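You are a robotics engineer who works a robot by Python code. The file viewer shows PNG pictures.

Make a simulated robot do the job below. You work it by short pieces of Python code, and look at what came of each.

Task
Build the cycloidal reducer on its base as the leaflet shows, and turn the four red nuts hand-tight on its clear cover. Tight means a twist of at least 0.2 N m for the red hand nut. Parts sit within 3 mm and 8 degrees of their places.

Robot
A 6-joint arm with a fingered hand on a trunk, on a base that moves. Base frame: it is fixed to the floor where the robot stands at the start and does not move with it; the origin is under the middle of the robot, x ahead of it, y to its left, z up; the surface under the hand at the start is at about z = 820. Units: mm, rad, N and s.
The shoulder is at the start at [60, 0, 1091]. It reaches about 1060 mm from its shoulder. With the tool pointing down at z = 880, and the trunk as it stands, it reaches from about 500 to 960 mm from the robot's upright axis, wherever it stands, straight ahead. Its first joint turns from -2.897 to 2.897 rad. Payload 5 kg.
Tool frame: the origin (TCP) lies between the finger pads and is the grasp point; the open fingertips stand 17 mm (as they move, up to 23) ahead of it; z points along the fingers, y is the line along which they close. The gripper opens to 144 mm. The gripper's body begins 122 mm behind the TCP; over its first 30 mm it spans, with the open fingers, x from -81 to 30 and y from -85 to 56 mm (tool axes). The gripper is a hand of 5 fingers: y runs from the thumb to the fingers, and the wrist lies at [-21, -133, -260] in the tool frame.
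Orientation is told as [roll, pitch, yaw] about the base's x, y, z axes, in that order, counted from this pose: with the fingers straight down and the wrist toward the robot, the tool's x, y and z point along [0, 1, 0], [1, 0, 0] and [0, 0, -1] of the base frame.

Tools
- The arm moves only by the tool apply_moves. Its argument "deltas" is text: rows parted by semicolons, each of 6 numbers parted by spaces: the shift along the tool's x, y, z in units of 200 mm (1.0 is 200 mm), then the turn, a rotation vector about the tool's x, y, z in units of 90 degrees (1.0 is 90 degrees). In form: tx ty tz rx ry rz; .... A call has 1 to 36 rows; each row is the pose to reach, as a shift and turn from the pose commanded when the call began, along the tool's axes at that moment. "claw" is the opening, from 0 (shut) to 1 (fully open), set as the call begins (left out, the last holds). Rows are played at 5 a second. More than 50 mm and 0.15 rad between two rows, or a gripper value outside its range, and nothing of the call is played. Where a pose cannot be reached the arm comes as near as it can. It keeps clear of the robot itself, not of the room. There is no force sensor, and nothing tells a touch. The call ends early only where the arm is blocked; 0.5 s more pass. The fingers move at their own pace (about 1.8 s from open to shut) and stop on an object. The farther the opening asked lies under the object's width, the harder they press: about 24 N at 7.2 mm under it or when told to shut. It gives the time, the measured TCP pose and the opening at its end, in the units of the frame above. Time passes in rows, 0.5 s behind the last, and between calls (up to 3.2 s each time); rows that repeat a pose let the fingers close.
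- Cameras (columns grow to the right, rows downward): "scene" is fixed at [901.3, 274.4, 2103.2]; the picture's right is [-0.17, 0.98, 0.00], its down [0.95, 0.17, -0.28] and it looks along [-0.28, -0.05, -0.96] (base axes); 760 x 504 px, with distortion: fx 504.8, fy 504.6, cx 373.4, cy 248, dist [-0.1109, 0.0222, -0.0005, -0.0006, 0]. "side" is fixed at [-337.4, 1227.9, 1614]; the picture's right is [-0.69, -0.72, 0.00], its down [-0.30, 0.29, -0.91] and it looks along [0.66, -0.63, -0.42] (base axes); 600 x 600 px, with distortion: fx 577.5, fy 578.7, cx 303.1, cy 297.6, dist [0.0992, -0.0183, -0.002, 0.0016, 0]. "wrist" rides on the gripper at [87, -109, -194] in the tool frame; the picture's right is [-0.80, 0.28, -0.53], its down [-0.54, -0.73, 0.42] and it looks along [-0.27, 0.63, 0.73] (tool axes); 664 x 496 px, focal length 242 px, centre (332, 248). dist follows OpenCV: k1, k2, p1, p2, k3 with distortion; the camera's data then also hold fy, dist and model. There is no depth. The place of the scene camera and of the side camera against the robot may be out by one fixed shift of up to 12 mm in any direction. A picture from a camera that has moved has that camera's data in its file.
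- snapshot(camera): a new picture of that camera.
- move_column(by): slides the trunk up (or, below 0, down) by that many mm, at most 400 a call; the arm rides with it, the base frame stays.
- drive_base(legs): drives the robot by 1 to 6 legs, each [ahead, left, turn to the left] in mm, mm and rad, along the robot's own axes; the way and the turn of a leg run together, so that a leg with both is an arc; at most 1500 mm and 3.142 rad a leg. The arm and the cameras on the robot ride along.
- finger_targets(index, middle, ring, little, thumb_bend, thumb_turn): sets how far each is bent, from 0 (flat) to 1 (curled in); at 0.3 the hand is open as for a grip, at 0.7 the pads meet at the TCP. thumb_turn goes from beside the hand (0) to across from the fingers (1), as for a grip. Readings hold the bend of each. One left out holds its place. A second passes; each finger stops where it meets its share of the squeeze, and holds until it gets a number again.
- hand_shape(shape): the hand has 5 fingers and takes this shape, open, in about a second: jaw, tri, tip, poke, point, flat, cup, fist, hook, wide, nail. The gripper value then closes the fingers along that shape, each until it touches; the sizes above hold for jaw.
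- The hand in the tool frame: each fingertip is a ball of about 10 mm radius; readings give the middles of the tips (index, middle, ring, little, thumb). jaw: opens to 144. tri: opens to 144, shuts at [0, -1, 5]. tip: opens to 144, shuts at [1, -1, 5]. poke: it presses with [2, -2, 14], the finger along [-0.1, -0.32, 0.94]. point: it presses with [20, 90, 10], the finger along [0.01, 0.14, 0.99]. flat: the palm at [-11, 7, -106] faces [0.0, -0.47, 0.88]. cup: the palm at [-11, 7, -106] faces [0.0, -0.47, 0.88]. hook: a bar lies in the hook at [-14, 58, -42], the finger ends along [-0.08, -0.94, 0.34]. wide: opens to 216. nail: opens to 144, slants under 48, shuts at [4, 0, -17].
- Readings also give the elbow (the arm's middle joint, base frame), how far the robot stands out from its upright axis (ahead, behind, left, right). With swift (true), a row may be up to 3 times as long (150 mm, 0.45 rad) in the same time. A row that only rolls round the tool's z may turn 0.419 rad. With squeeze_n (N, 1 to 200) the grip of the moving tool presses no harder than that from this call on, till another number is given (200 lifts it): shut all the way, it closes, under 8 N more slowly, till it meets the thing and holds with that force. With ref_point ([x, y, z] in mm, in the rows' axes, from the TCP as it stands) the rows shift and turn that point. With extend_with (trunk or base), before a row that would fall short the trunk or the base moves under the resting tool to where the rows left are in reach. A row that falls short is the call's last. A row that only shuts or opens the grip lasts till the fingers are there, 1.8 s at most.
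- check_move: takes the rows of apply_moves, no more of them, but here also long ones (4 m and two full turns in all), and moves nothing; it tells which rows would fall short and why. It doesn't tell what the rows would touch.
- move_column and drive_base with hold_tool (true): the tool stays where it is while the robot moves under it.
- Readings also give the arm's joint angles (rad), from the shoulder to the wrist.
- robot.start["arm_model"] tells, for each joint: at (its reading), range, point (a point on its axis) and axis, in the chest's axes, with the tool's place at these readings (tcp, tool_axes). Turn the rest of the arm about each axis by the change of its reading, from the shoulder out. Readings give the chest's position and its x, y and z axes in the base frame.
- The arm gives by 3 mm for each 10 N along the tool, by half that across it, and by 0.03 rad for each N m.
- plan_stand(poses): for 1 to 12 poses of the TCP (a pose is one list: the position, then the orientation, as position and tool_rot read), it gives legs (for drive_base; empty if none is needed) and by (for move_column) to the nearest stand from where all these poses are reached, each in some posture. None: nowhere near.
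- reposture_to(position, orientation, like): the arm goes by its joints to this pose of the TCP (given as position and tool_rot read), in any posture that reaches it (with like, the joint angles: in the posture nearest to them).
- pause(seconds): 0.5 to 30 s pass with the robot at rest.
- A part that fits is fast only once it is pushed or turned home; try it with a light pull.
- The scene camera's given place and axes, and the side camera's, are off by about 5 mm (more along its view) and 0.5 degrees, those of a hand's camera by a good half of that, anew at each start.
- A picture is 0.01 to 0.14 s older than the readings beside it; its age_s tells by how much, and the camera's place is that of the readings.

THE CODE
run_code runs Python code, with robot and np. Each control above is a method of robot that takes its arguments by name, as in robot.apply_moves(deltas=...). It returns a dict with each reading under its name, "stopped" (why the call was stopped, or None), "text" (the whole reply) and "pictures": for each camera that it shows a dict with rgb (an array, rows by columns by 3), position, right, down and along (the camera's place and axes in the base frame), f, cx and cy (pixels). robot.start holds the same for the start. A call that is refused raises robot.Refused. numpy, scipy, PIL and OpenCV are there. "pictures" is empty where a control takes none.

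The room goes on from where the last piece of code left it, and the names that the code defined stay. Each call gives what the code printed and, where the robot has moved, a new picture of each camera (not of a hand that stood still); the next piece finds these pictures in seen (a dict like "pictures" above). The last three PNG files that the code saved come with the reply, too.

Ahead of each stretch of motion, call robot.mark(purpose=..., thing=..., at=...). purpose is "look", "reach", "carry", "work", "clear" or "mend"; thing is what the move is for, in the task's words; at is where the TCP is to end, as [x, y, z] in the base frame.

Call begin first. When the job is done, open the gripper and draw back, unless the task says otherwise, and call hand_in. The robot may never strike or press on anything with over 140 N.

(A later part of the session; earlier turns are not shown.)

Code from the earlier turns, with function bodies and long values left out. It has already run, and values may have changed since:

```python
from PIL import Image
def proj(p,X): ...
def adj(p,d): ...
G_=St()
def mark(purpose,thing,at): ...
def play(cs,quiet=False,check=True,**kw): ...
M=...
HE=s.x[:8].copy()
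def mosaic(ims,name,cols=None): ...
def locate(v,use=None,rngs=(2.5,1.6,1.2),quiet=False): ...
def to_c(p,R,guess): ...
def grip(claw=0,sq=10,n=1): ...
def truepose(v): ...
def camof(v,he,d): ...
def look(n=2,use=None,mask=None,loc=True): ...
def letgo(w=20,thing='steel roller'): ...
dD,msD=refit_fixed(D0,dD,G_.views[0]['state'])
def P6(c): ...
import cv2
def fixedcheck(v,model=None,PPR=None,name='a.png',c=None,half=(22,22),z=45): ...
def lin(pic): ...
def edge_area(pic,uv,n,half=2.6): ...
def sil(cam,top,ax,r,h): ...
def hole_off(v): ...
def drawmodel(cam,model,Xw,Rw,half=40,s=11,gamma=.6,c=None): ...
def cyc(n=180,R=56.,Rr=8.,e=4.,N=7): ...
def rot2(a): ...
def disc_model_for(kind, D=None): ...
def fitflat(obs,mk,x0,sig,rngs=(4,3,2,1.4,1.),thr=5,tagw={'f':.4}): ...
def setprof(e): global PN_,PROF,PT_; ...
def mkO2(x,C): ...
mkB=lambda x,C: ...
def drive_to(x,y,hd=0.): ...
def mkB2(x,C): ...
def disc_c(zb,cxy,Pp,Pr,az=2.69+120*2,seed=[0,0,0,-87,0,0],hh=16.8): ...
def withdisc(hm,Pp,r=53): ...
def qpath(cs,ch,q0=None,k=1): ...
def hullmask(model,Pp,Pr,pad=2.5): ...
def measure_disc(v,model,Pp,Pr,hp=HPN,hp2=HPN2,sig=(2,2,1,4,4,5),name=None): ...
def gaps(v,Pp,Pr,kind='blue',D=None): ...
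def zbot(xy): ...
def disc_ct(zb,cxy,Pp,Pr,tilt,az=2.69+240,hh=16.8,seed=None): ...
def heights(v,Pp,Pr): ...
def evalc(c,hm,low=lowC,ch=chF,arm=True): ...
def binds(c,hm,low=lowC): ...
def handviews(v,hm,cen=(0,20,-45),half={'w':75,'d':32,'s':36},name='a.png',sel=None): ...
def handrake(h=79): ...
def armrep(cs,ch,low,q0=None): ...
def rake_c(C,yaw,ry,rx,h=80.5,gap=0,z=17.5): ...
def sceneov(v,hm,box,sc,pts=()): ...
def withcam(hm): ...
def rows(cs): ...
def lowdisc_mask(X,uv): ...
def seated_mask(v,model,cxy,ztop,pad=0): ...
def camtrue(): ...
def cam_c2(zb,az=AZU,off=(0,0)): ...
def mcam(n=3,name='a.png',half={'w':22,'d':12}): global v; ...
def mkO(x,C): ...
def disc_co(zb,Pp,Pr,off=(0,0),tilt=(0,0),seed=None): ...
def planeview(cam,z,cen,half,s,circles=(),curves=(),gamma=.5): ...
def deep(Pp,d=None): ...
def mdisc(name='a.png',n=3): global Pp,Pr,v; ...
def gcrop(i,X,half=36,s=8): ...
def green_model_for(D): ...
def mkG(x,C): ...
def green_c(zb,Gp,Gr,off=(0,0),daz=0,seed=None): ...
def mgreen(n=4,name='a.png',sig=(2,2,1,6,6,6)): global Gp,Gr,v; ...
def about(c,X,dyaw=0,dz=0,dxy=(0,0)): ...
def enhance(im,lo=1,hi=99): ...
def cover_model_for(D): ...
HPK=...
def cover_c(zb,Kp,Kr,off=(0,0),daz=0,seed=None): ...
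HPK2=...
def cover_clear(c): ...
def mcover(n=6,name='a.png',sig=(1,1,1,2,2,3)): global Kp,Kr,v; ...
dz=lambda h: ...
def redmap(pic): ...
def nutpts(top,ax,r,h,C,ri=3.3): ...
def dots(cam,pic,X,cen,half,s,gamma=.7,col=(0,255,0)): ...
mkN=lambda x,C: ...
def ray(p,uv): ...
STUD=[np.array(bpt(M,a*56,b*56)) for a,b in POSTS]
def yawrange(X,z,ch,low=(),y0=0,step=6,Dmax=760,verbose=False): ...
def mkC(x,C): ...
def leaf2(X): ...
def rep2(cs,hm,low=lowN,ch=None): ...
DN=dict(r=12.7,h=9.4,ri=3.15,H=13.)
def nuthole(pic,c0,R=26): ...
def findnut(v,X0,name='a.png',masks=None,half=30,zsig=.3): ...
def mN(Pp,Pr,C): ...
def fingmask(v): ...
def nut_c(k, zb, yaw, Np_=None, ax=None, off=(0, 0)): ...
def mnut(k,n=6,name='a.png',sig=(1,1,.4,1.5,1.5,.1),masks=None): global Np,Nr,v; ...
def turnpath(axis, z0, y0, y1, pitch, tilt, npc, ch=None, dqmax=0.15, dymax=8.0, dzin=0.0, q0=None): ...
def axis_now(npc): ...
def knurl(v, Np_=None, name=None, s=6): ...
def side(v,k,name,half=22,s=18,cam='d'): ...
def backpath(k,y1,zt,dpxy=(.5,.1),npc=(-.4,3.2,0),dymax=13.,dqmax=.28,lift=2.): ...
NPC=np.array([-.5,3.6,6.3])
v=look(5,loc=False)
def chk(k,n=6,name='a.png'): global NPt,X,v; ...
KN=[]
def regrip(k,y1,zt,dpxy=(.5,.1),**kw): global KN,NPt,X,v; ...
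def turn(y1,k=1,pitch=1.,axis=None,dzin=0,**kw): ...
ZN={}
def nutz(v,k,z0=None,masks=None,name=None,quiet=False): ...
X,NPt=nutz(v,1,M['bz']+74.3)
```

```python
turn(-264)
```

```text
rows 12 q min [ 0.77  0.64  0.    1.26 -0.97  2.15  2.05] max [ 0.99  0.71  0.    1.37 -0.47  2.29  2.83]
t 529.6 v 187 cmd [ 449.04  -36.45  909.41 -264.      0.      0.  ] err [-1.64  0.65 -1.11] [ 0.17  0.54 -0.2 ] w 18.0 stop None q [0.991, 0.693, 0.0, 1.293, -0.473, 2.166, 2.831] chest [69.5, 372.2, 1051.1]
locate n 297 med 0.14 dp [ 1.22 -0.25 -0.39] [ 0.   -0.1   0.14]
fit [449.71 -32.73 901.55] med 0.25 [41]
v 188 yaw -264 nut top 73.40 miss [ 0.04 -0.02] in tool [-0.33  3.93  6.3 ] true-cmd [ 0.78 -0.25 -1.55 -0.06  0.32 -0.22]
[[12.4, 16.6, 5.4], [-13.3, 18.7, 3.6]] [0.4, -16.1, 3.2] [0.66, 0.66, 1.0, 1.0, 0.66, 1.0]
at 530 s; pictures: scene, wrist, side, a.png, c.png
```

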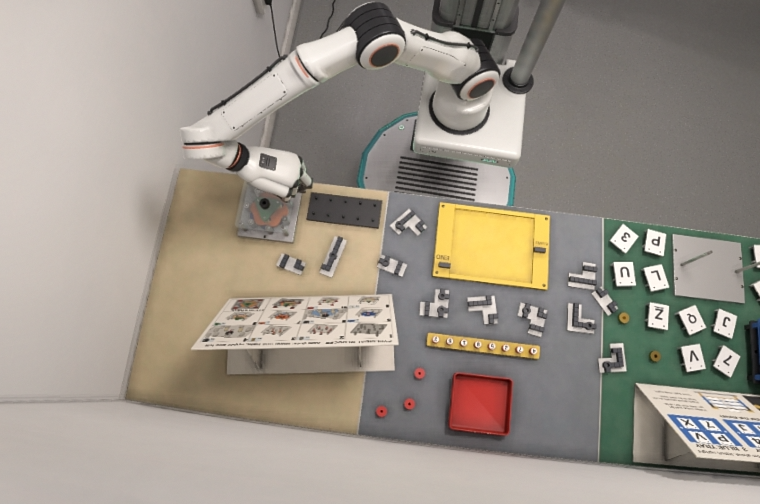

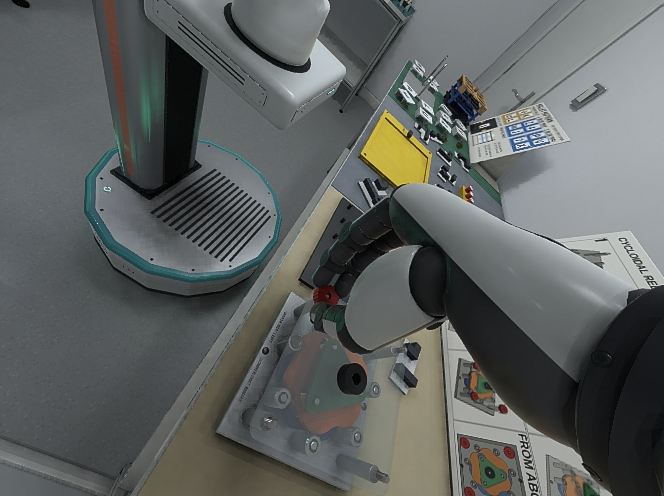

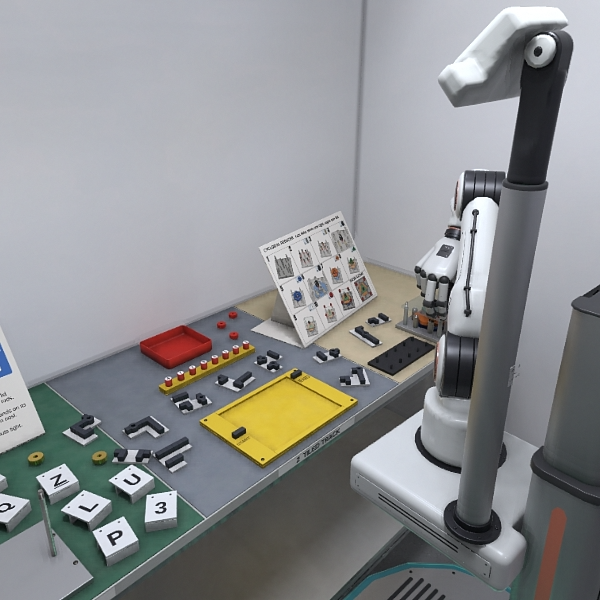

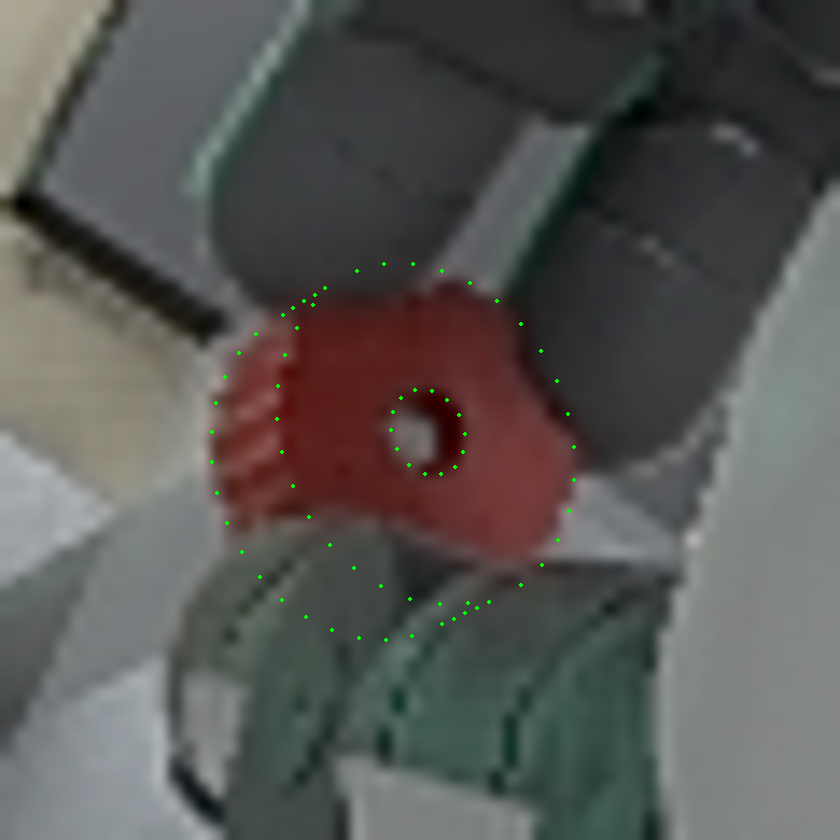

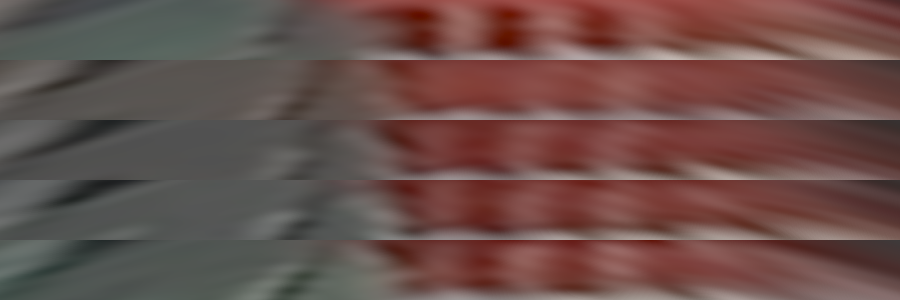

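```python
regrip(1,58,909.6)
vo=G_.views[-2]
def sidemodel(v,k,ztop,half=14,s=30):
    c=adj(v['d'],dD);a=np.linspace(0,2*np.pi,36,endpoint=False);C=lambda r,z,n=1:np.c_[STUD[k][0]+r*np.cos(a[::n]),STUD[k][1]+r*np.sin(a[::n]),np.full(len(a[::n]),z)]
    Xm=np.vstack([C(12.7,ztop),C(12.7,ztop-9.4),C(6,M['bz']+55,3)])
    return dots(c,v['d'],Xm,np.r_[STUD[k],M['bz']+66],half,s)
mosaic([sidemodel(G_.views[172],1,M['bz']+76.4),sidemodel(vo,1,ZN[1])],'b.png')
```

```text
t 531.3 v 188 cmd [ 449.04  -36.45  909.41 -264.      0.      0.  ] err [-0.74 -0.75  0.29] [ 0.15  0.25 -0.14] w 42.0 stop None q [0.991, 0.689, 0.0, 1.295, -0.471, 2.162, 2.831] chest [69.7, 372.2, 1051.1]
locate n 300 med 0.14 dp [ 1.04  0.54 -0.79] [ 0.01 -0.03  0.06]
fit [449.95 -32.16 900.75] med 0.5 [61]
v 189 yaw -264 nut top 73.46 miss [-0.03  0.02] in tool [0.36 3.94 6.8 ] true-cmd [ 1.37 -0.14 -0.98 -0.05  0.18 -0.11]
rows 35 q min [ 0.64  0.    0.    1.27 -1.12  0.27 -2.78] max [1.17 0.7  0.   2.26 0.71 2.28 2.79]
t 538.6 v 189 cmd [447.13 -35.32 909.6   58.     0.     0.  ] err [-0.83  0.32 -1.5 ] [-0.17 -0.16 -0.07] w 38.8 stop None q [1.112, 0.543, 0.0, 1.534, 0.003, 1.754, -2.84] chest [69.6, 372.0, 1051.1]
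locate n 312 med 0.11 dp [ 0.97 -0.04  0.25] [-0.05 -0.05  0.07]
fit [449.88 -32.63 901.54] med 0.27 [62]
v 190 yaw 58 nut top 73.70 miss [-0.  0.] in tool [0.64 3.91 6.8 ] true-cmd [ 0.98 -1.03 -0.92  0.08 -0.32 -0.  ]
t 540.1 v 190 cmd [447.13 -35.32 909.6   58.     0.     0.  ] err [-1.03  0.72 -1.7 ] [-0.13  0.01 -0.19] w 15.4 stop None q [1.112, 0.543, 0.0, 1.532, 0.002, 1.754, -2.834] chest [69.6, 372.2, 1051.1]
[11.7, 18.2, 5.5] [0.2, -16.6, 4.2]
locate n 316 med 0.11 dp [ 0.82 -0.   -0.12] [-0.01  0.01  0.07]
fit [450.   -32.72 901.41] med 0.24 [40]
v 191 yaw 58 nut top 73.69 miss [ 0.04 -0.11] in tool [0.03 3.57 6.66] true-cmd [ 0.7  -0.54 -1.07 -0.14 -0.06  0.06]
[[11.7, 18.2, 5.5], [-12.5, 19.5, 5.9]] [0.2, -16.6, 4.2] [0.65, 0.65, 0.98, 0.99, 0.66, 1.0]
at 540 s; pictures: scene, wrist, side, a.png, c.png, b.png
```

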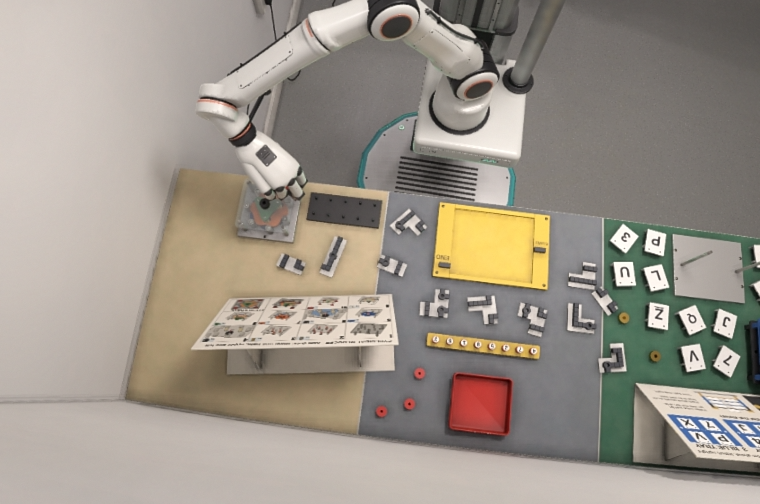

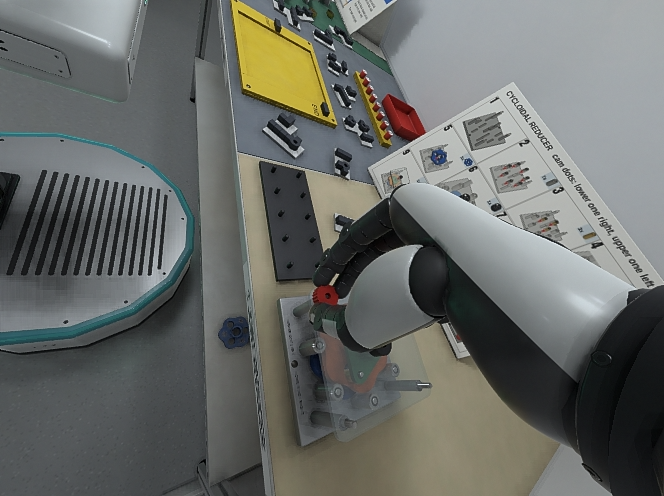

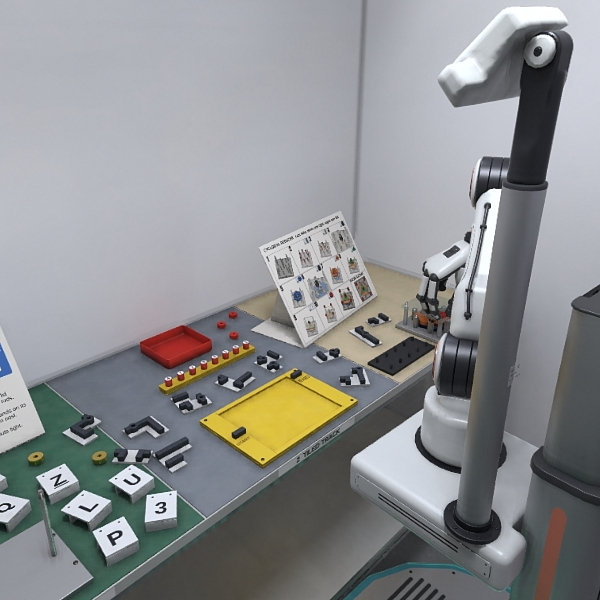

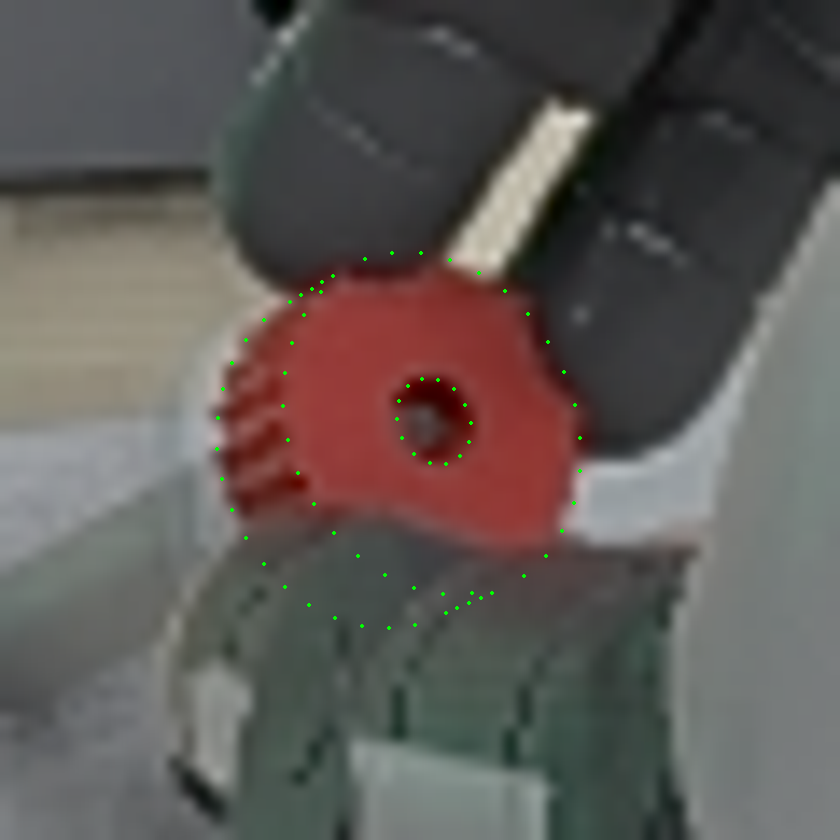

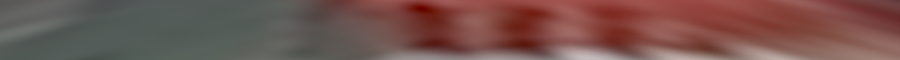

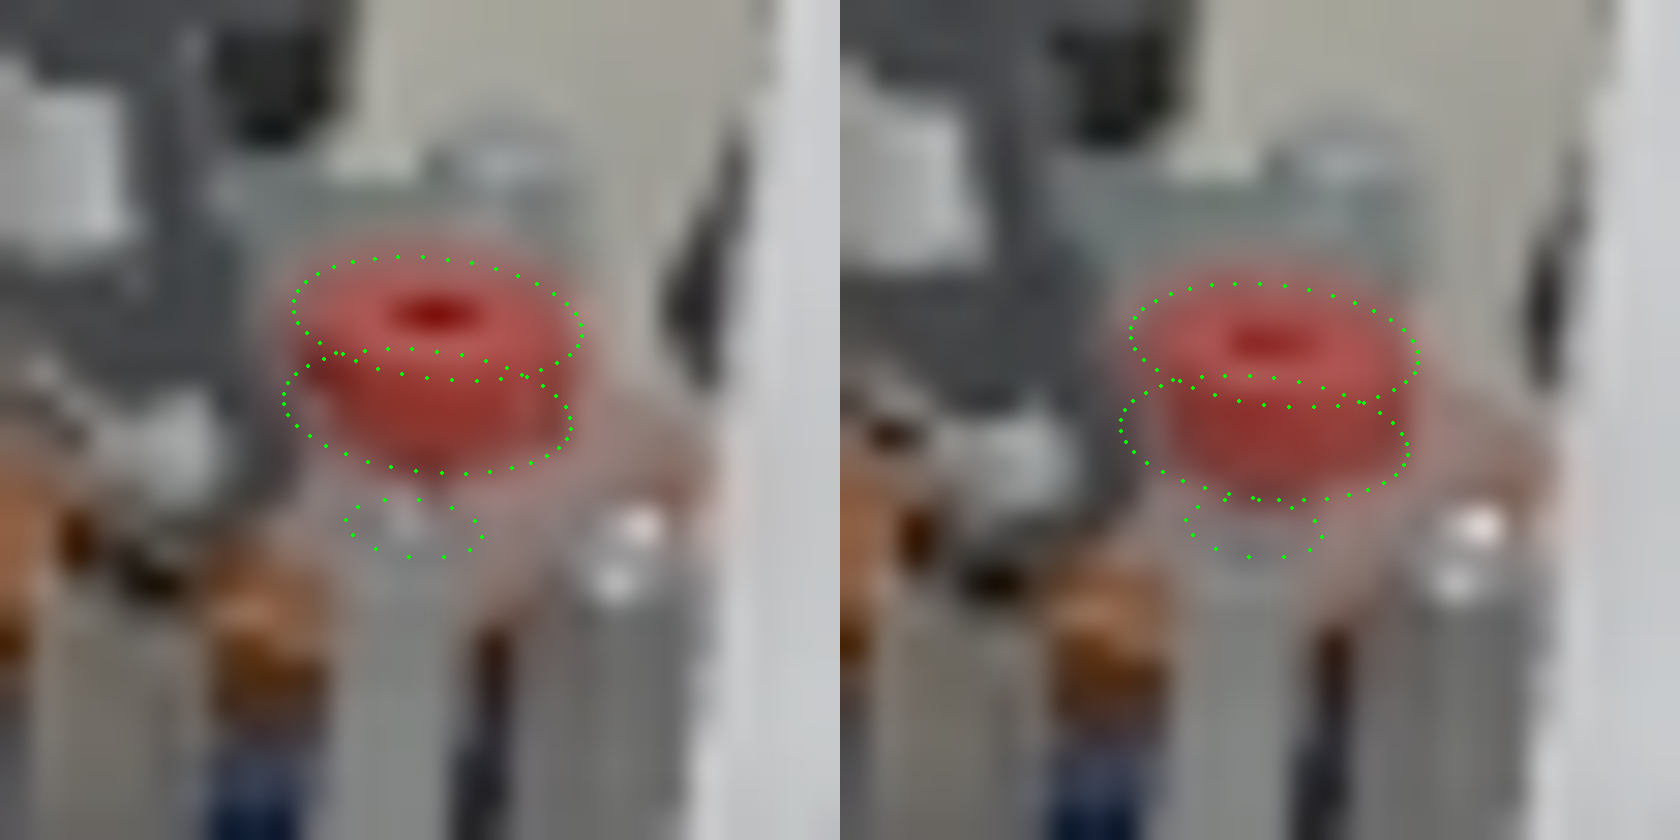

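```python
turn(-115,axis=STUD[1]-[.6,0],pitch=.6,dqmax=.17,dymax=8.3)
```

```text
rows 35 q min [ 0.65 -0.    0.    1.53 -1.12  0.26 -2.84] max [1.18 0.54 0.   2.27 0.72 1.76 1.58]
t 547.4 v 191 cmd [ 451.04  -29.67  909.31 -115.      0.      0.  ] err [ 0.06 -0.03 -1.41] [-0.12 -0.39  0.18] w 14.5 stop None q [0.654, 0.18, 0.0, 2.059, -1.117, 1.082, 1.585] chest [69.4, 372.6, 1051.1]
locate n 326 med 0.12 dp [-0.39  0.14  0.75] [ 0.04 -0.01  0.07]
fit [449.52 -32.97 901.06] med 0.51 [39]
v 192 yaw -115 nut top 73.24 miss [ 0.07 -0.13] in tool [0.05 4.14 7.21] true-cmd [ 0.34  0.62 -0.7   0.27  0.4  -0.  ]
[[13.0, 16.9, 4.7], [-12.7, 19.9, 4.3]] [0.8, -15.6, 4.2] [0.66, 0.65, 1.0, 1.0, 0.67, 1.0]
at 547 s; pictures: scene, wrist, side, a.png, c.png
```

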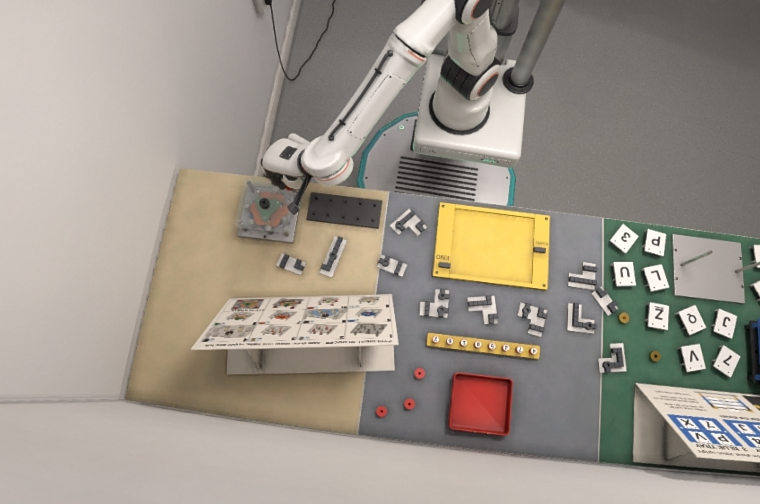

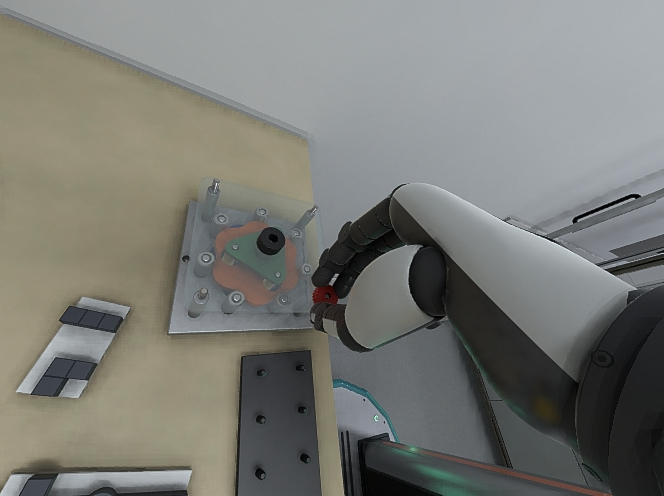

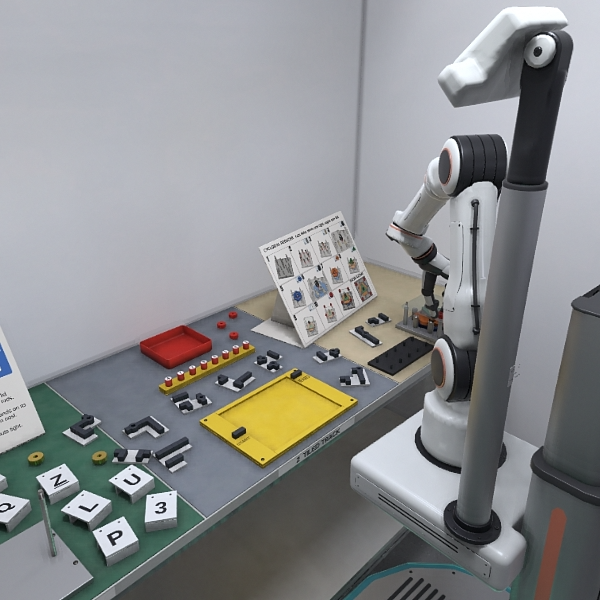

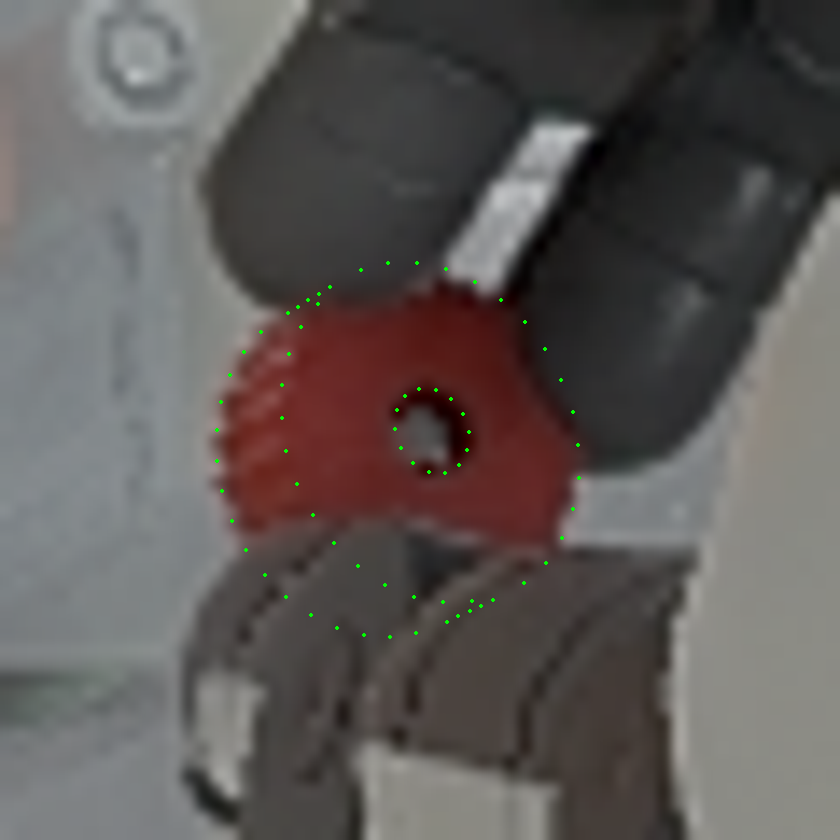

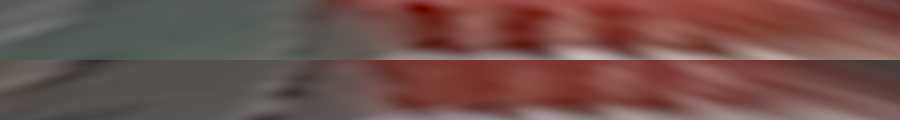

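```python
turn(-137.5,pitch=.5)
```

```text
rows 7 q min [ 0.63  0.18  0.    1.87 -1.12  1.1   1.58] max [ 0.65  0.31  0.    2.05 -1.09  1.41  1.7 ]
t 549.2 v 192 cmd [ 452.05  -30.66  909.28 -137.5     0.      0.  ] err [ 1.15 -0.44 -2.28] [-0.24  0.09 -0.07] w 14.1 stop None q [0.634, 0.316, 0.0, 1.876, -1.096, 1.41, 1.71] chest [69.6, 372.6, 1051.1]
locate n 323 med 0.13 dp [-0.79  0.59  0.47] [0.03 0.   0.07]
fit [449.52 -32.7  900.95] med 0.38 [39]
v 193 yaw -138 nut top 72.98 miss [-0.    0.04] in tool [-0.26  3.5   7.18] true-cmd [ 0.37  0.18 -0.96  0.06  0.14 -0.23]
[[12.1, 17.0, 5.8], [-12.5, 18.1, 5.1]] [-0.2, -15.0, 2.8] [0.66, 0.66, 1.0, 1.0, 0.67, 1.0]
at 549 s; pictures: scene, wrist, side, a.png, c.png
```

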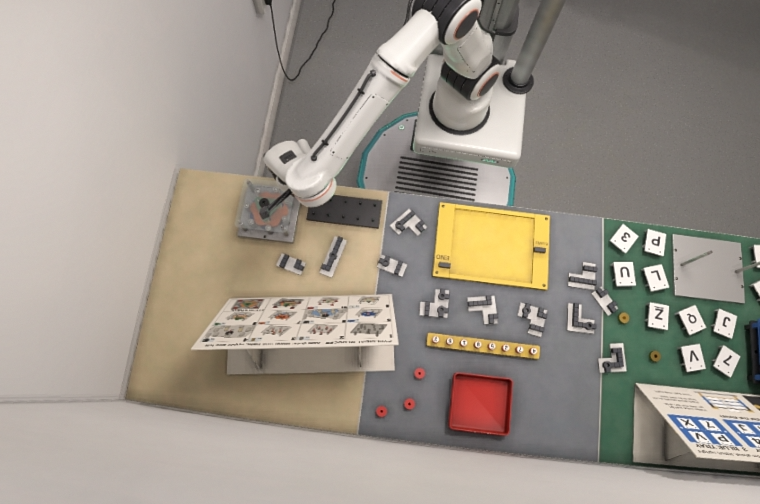

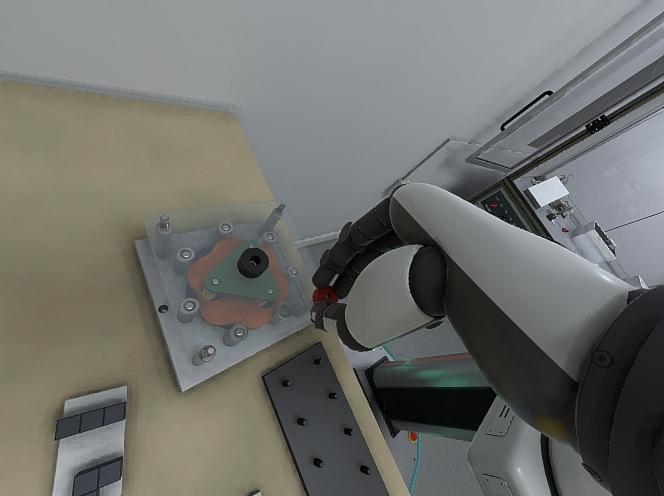

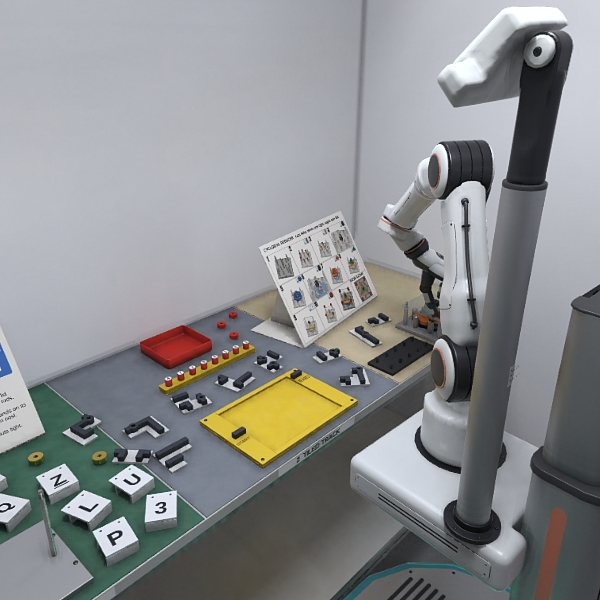

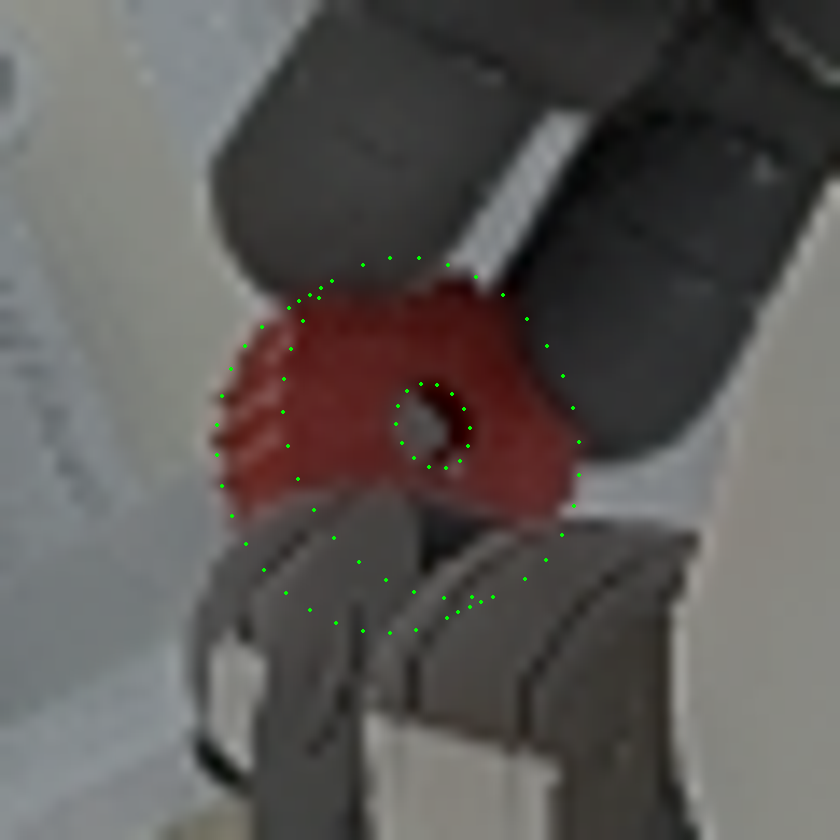

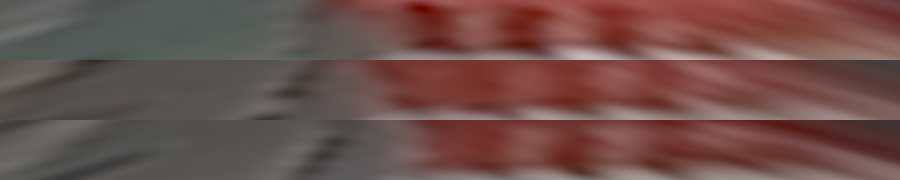

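```python
turn(-205,pitch=0,dzin=.4)
```

```text
rows 13 q min [ 0.63  0.31  0.    1.36 -1.09  1.42  1.7 ] max [ 0.78  0.65  0.    1.87 -0.97  2.17  2.07]
t 552.1 v 193 cmd [ 452.11  -34.7   909.68 -205.      0.      0.  ] err [-0.01 -0.9  -1.58] [-0.21  0.22  0.62] w 15.6 stop None q [0.777, 0.653, 0.0, 1.358, -0.969, 2.166, 2.068] chest [69.7, 372.4, 1051.1]
locate n 326 med 0.22 dp [0.62 0.76 0.58] [ 0.05 -0.01  0.09]
fit [449.65 -32.42 901.13] med 0.41 [38]
v 194 yaw -205 nut top 73.34 miss [0.11 0.06] in tool [-0.89  4.14  7.12] true-cmd [ 1.09 -0.47 -1.06  0.68  0.15 -0.09]
[[12.8, 16.7, 4.1], [-12.6, 18.6, 6.2]] [-1.7, -14.8, 3.0] [0.67, 0.65, 1.0, 1.0, 0.67, 1.0]
at 552 s; pictures: scene, wrist, side, a.png, c.png
```

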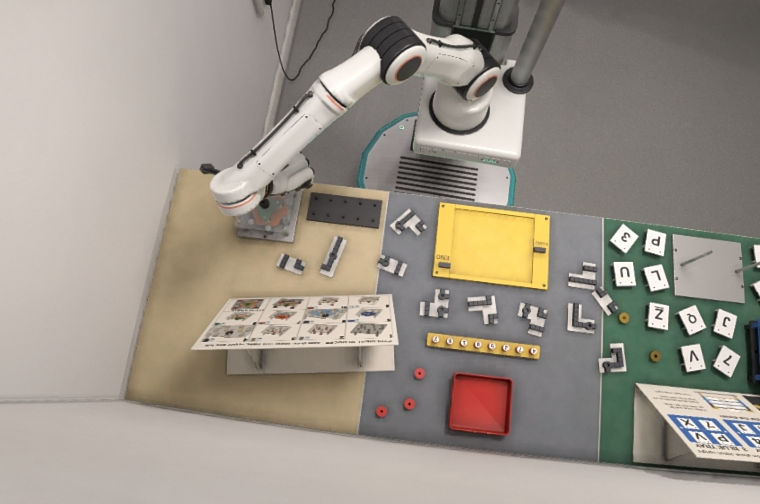

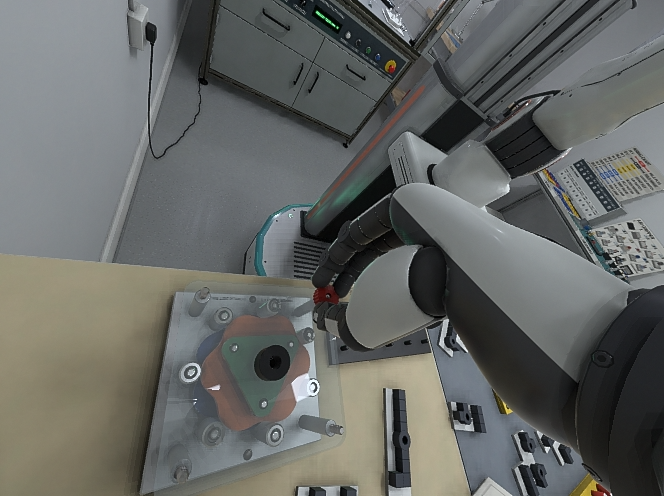

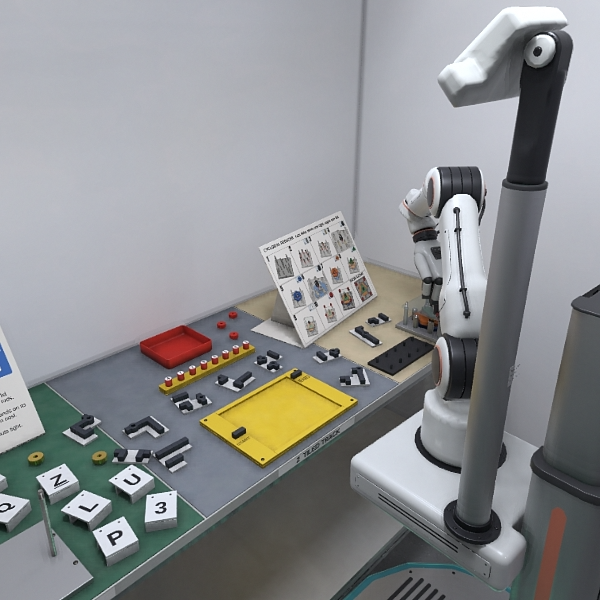

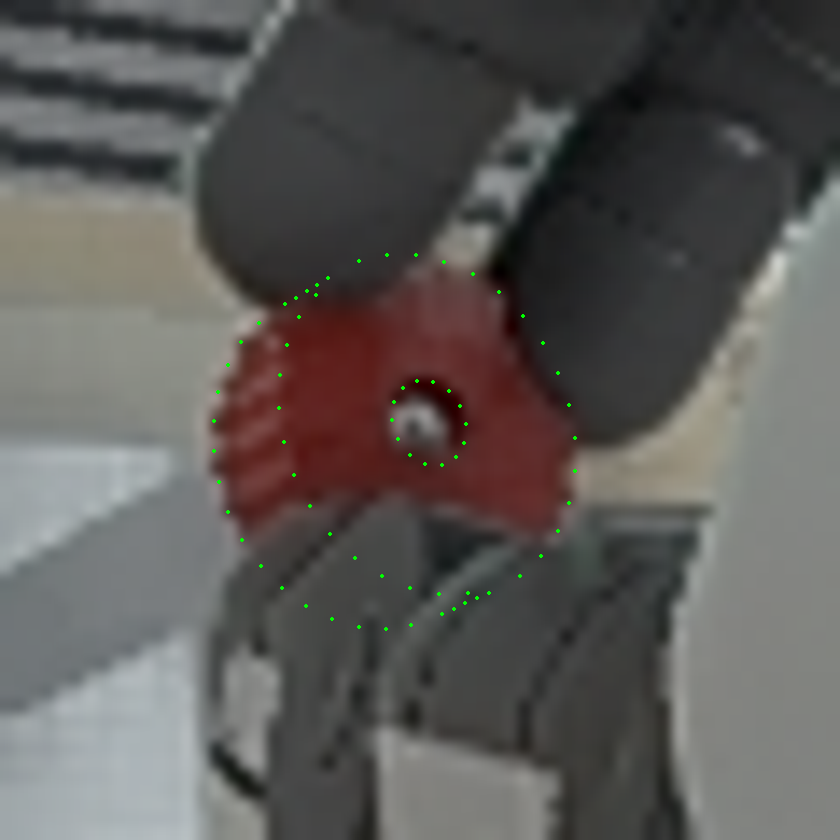

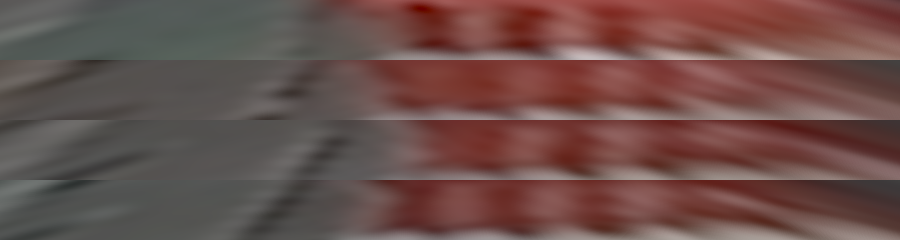

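```python
print(G_.c,G_.st['time_s'],v['i'])
def kworld(v,k,ztop,a0,a1,s=6):
    # side of the nut unrolled over base-frame azimuth
    cam=camof(v,HE,v['dp']);a=np.radians(np.arange(a0,a1,1/s));z=np.linspace(1,-11,72)
    X=np.stack(np.broadcast_arrays(STUD[k][0]+12.5*np.cos(a)[None],STUD[k][1]+12.5*np.sin(a)[None],ztop+z[:,None]),-1).reshape(-1,3)
    uv=proj(cam,X).reshape(len(z),len(a),2).astype(np.float32);im=cv2.remap(v['w']['rgb'].astype(np.float32),uv[...,0],uv[...,1],cv2.INTER_CUBIC)
    return Image.fromarray((255*(np.clip(im,0,255)/255)**.6).astype(np.uint8))
va=v;Xa=X.copy()
turn(-212.5,pitch=0)
a0=-205+90-20
mosaic([kworld(va,1,Xa[2],a0,a0+130),kworld(v,1,X[2],a0,a0+130)],'b.png',1)
```

```text
[ 452.11  -34.7   909.68 -205.      0.      0.  ] 552.1 194
rows 4 q min [ 0.78  0.65  0.    1.32 -0.97  2.17  2.07] max [ 0.8   0.67  0.    1.36 -0.93  2.22  2.13]
t 553.2 v 194 cmd [ 451.83  -35.08  909.68 -212.5     0.      0.  ] err [-0.13 -0.82 -1.48] [-0.16 -0.04  0.61] w 15.7 stop None q [0.803, 0.674, 0.0, 1.325, -0.934, 2.211, 2.133] chest [69.6, 372.3, 1051.1]
locate n 311 med 0.23 dp [0.04 0.61 0.17] [-0.01  0.02  0.15]
fit [449.85 -32.58 901.43] med 0.48 [36]
v 195 yaw -212 nut top 73.36 miss [0.21 0.08] in tool [-0.9   4.03  6.93] true-cmd [ 0.99 -0.43 -1.22  0.73  0.13  0.09]
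[[12.8, 17.3, 4.5], [-12.0, 19.1, 4.6]] [-1.0, -14.8, 2.8] [0.67, 0.65, 1.0, 1.0, 0.67, 1.0]
at 553 s; pictures: scene, wrist, side, a.png, c.png, b.png
```

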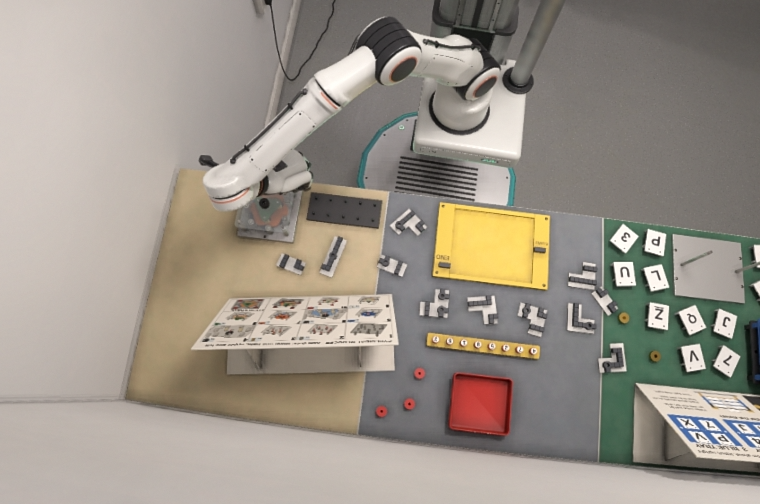

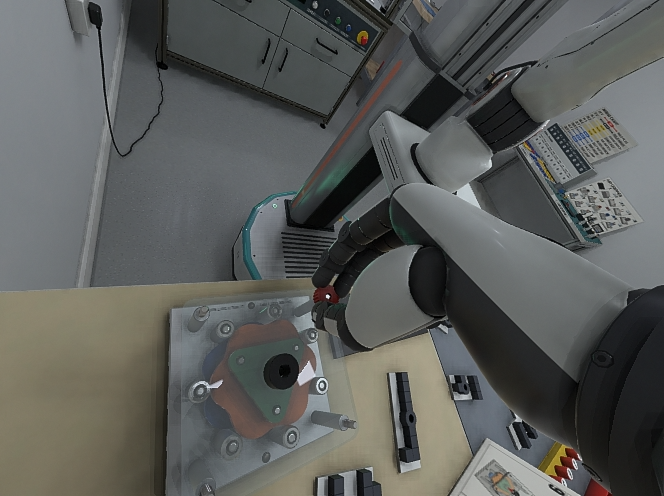

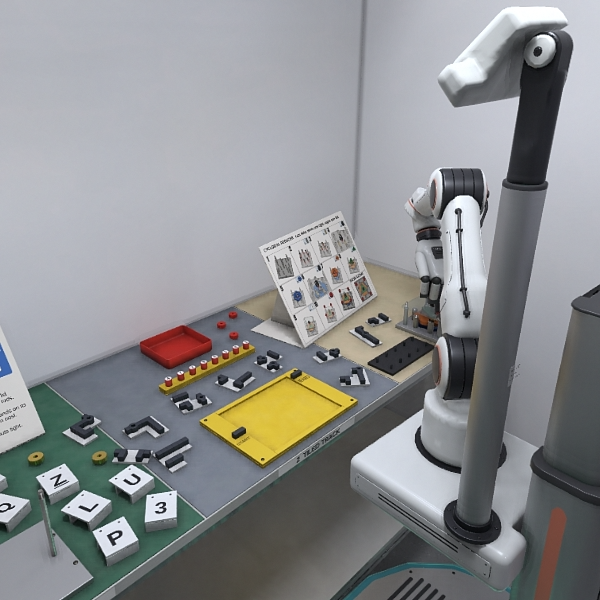

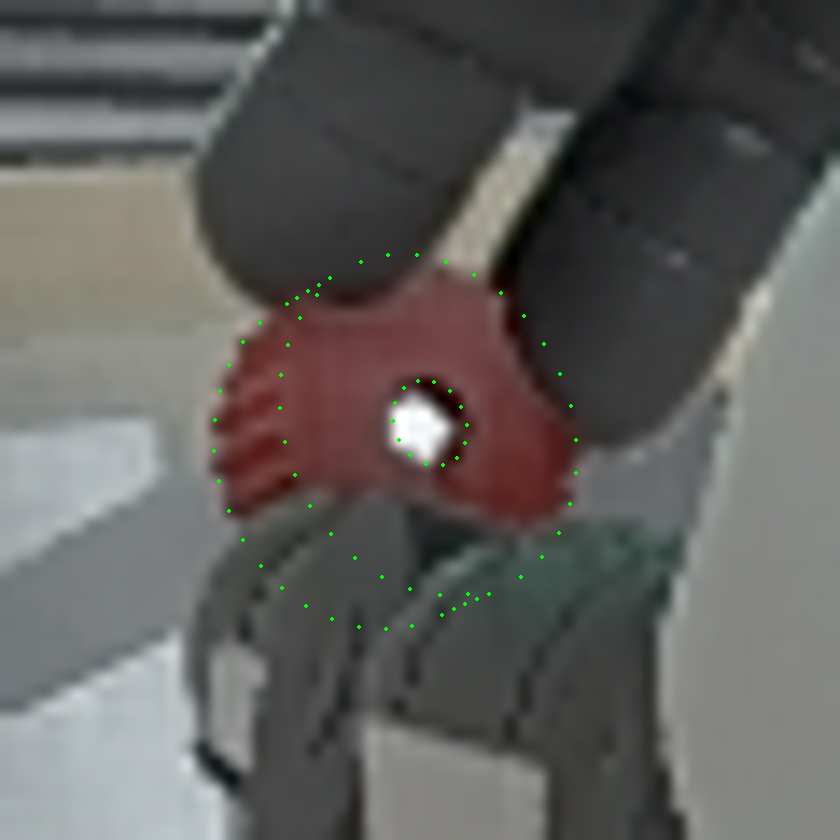

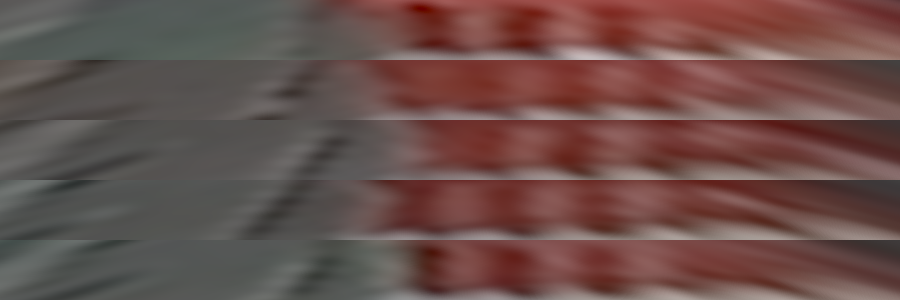

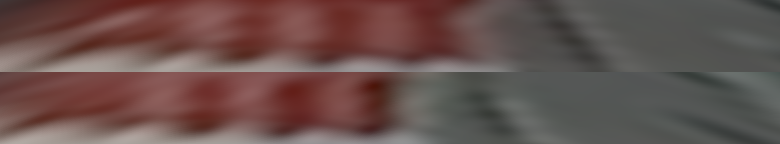

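```python
turn(-264,pitch=0,dzin=1.0)
for i in (170,175,181,188,v['i']):
    w_=G_.views[i];p,R=truepose(w_);print(i,(to_c(p,R,w_['c'])-w_['c']).round(2),round(p[2]-M['bz'],1),w_['st']['fingertips'][4])
mosaic([gcrop(i,np.r_[STUD[1],M['bz']+72],22,8.4) for i in (175,181,188,v['i'])],'b.png')
```

```text
rows 11 q min [ 0.8   0.67  0.    1.26 -0.94  2.16  2.13] max [ 0.99  0.71  0.    1.32 -0.47  2.29  2.83]
t 555.7 v 195 cmd [ 448.94  -36.35  910.68 -264.      0.      0.  ] err [-5.84 -0.75 -1.48] [0.06 0.53 0.6 ] w 14.0 stop None q [0.993, 0.689, 0.0, 1.299, -0.487, 2.168, 2.817] chest [68.4, 372.6, 1050.5]
locate n 286 med 0.14 dp [ 0.54  0.46 -0.63] [ 0.04 -0.02 -0.01]
fit [449.81 -32.83 900.96] med 0.29 [28]
v 196 yaw -264 nut top 72.77 miss [ 0.16 -0.1 ] in tool [-6.18  4.18  7.27] true-cmd [-4.72 -1.33 -2.43  0.58  0.49 -0.14]
[[12.5, 11.9, 3.9], [-12.7, 21.9, 5.7]] [3.8, -13.9, 3.9] [0.7, 0.63, 1.0, 1.0, 0.67, 1.0]
170 [ 0.45  0.35 -0.44 -0.01  0.06 -0.25] 82.0 [0.2, -17.2, 3.8]
175 [ 1.34  0.37 -1.88  0.13  0.24 -0.2 ] 80.6 [-0.2, -17.4, 2.3]
181 [ 1.58 -0.24 -2.24 -0.01  0.01  0.13] 79.9 [0.6, -16.0, 3.6]
188 [ 0.78 -0.25 -1.55 -0.06  0.32 -0.22] 79.7 [0.4, -16.1, 3.2]
196 [-4.72 -1.33 -2.43  0.58  0.49 -0.14] 80.1 [3.8, -13.9, 3.9]
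at 556 s; pictures: scene, wrist, side, a.png, c.png, b.png
```

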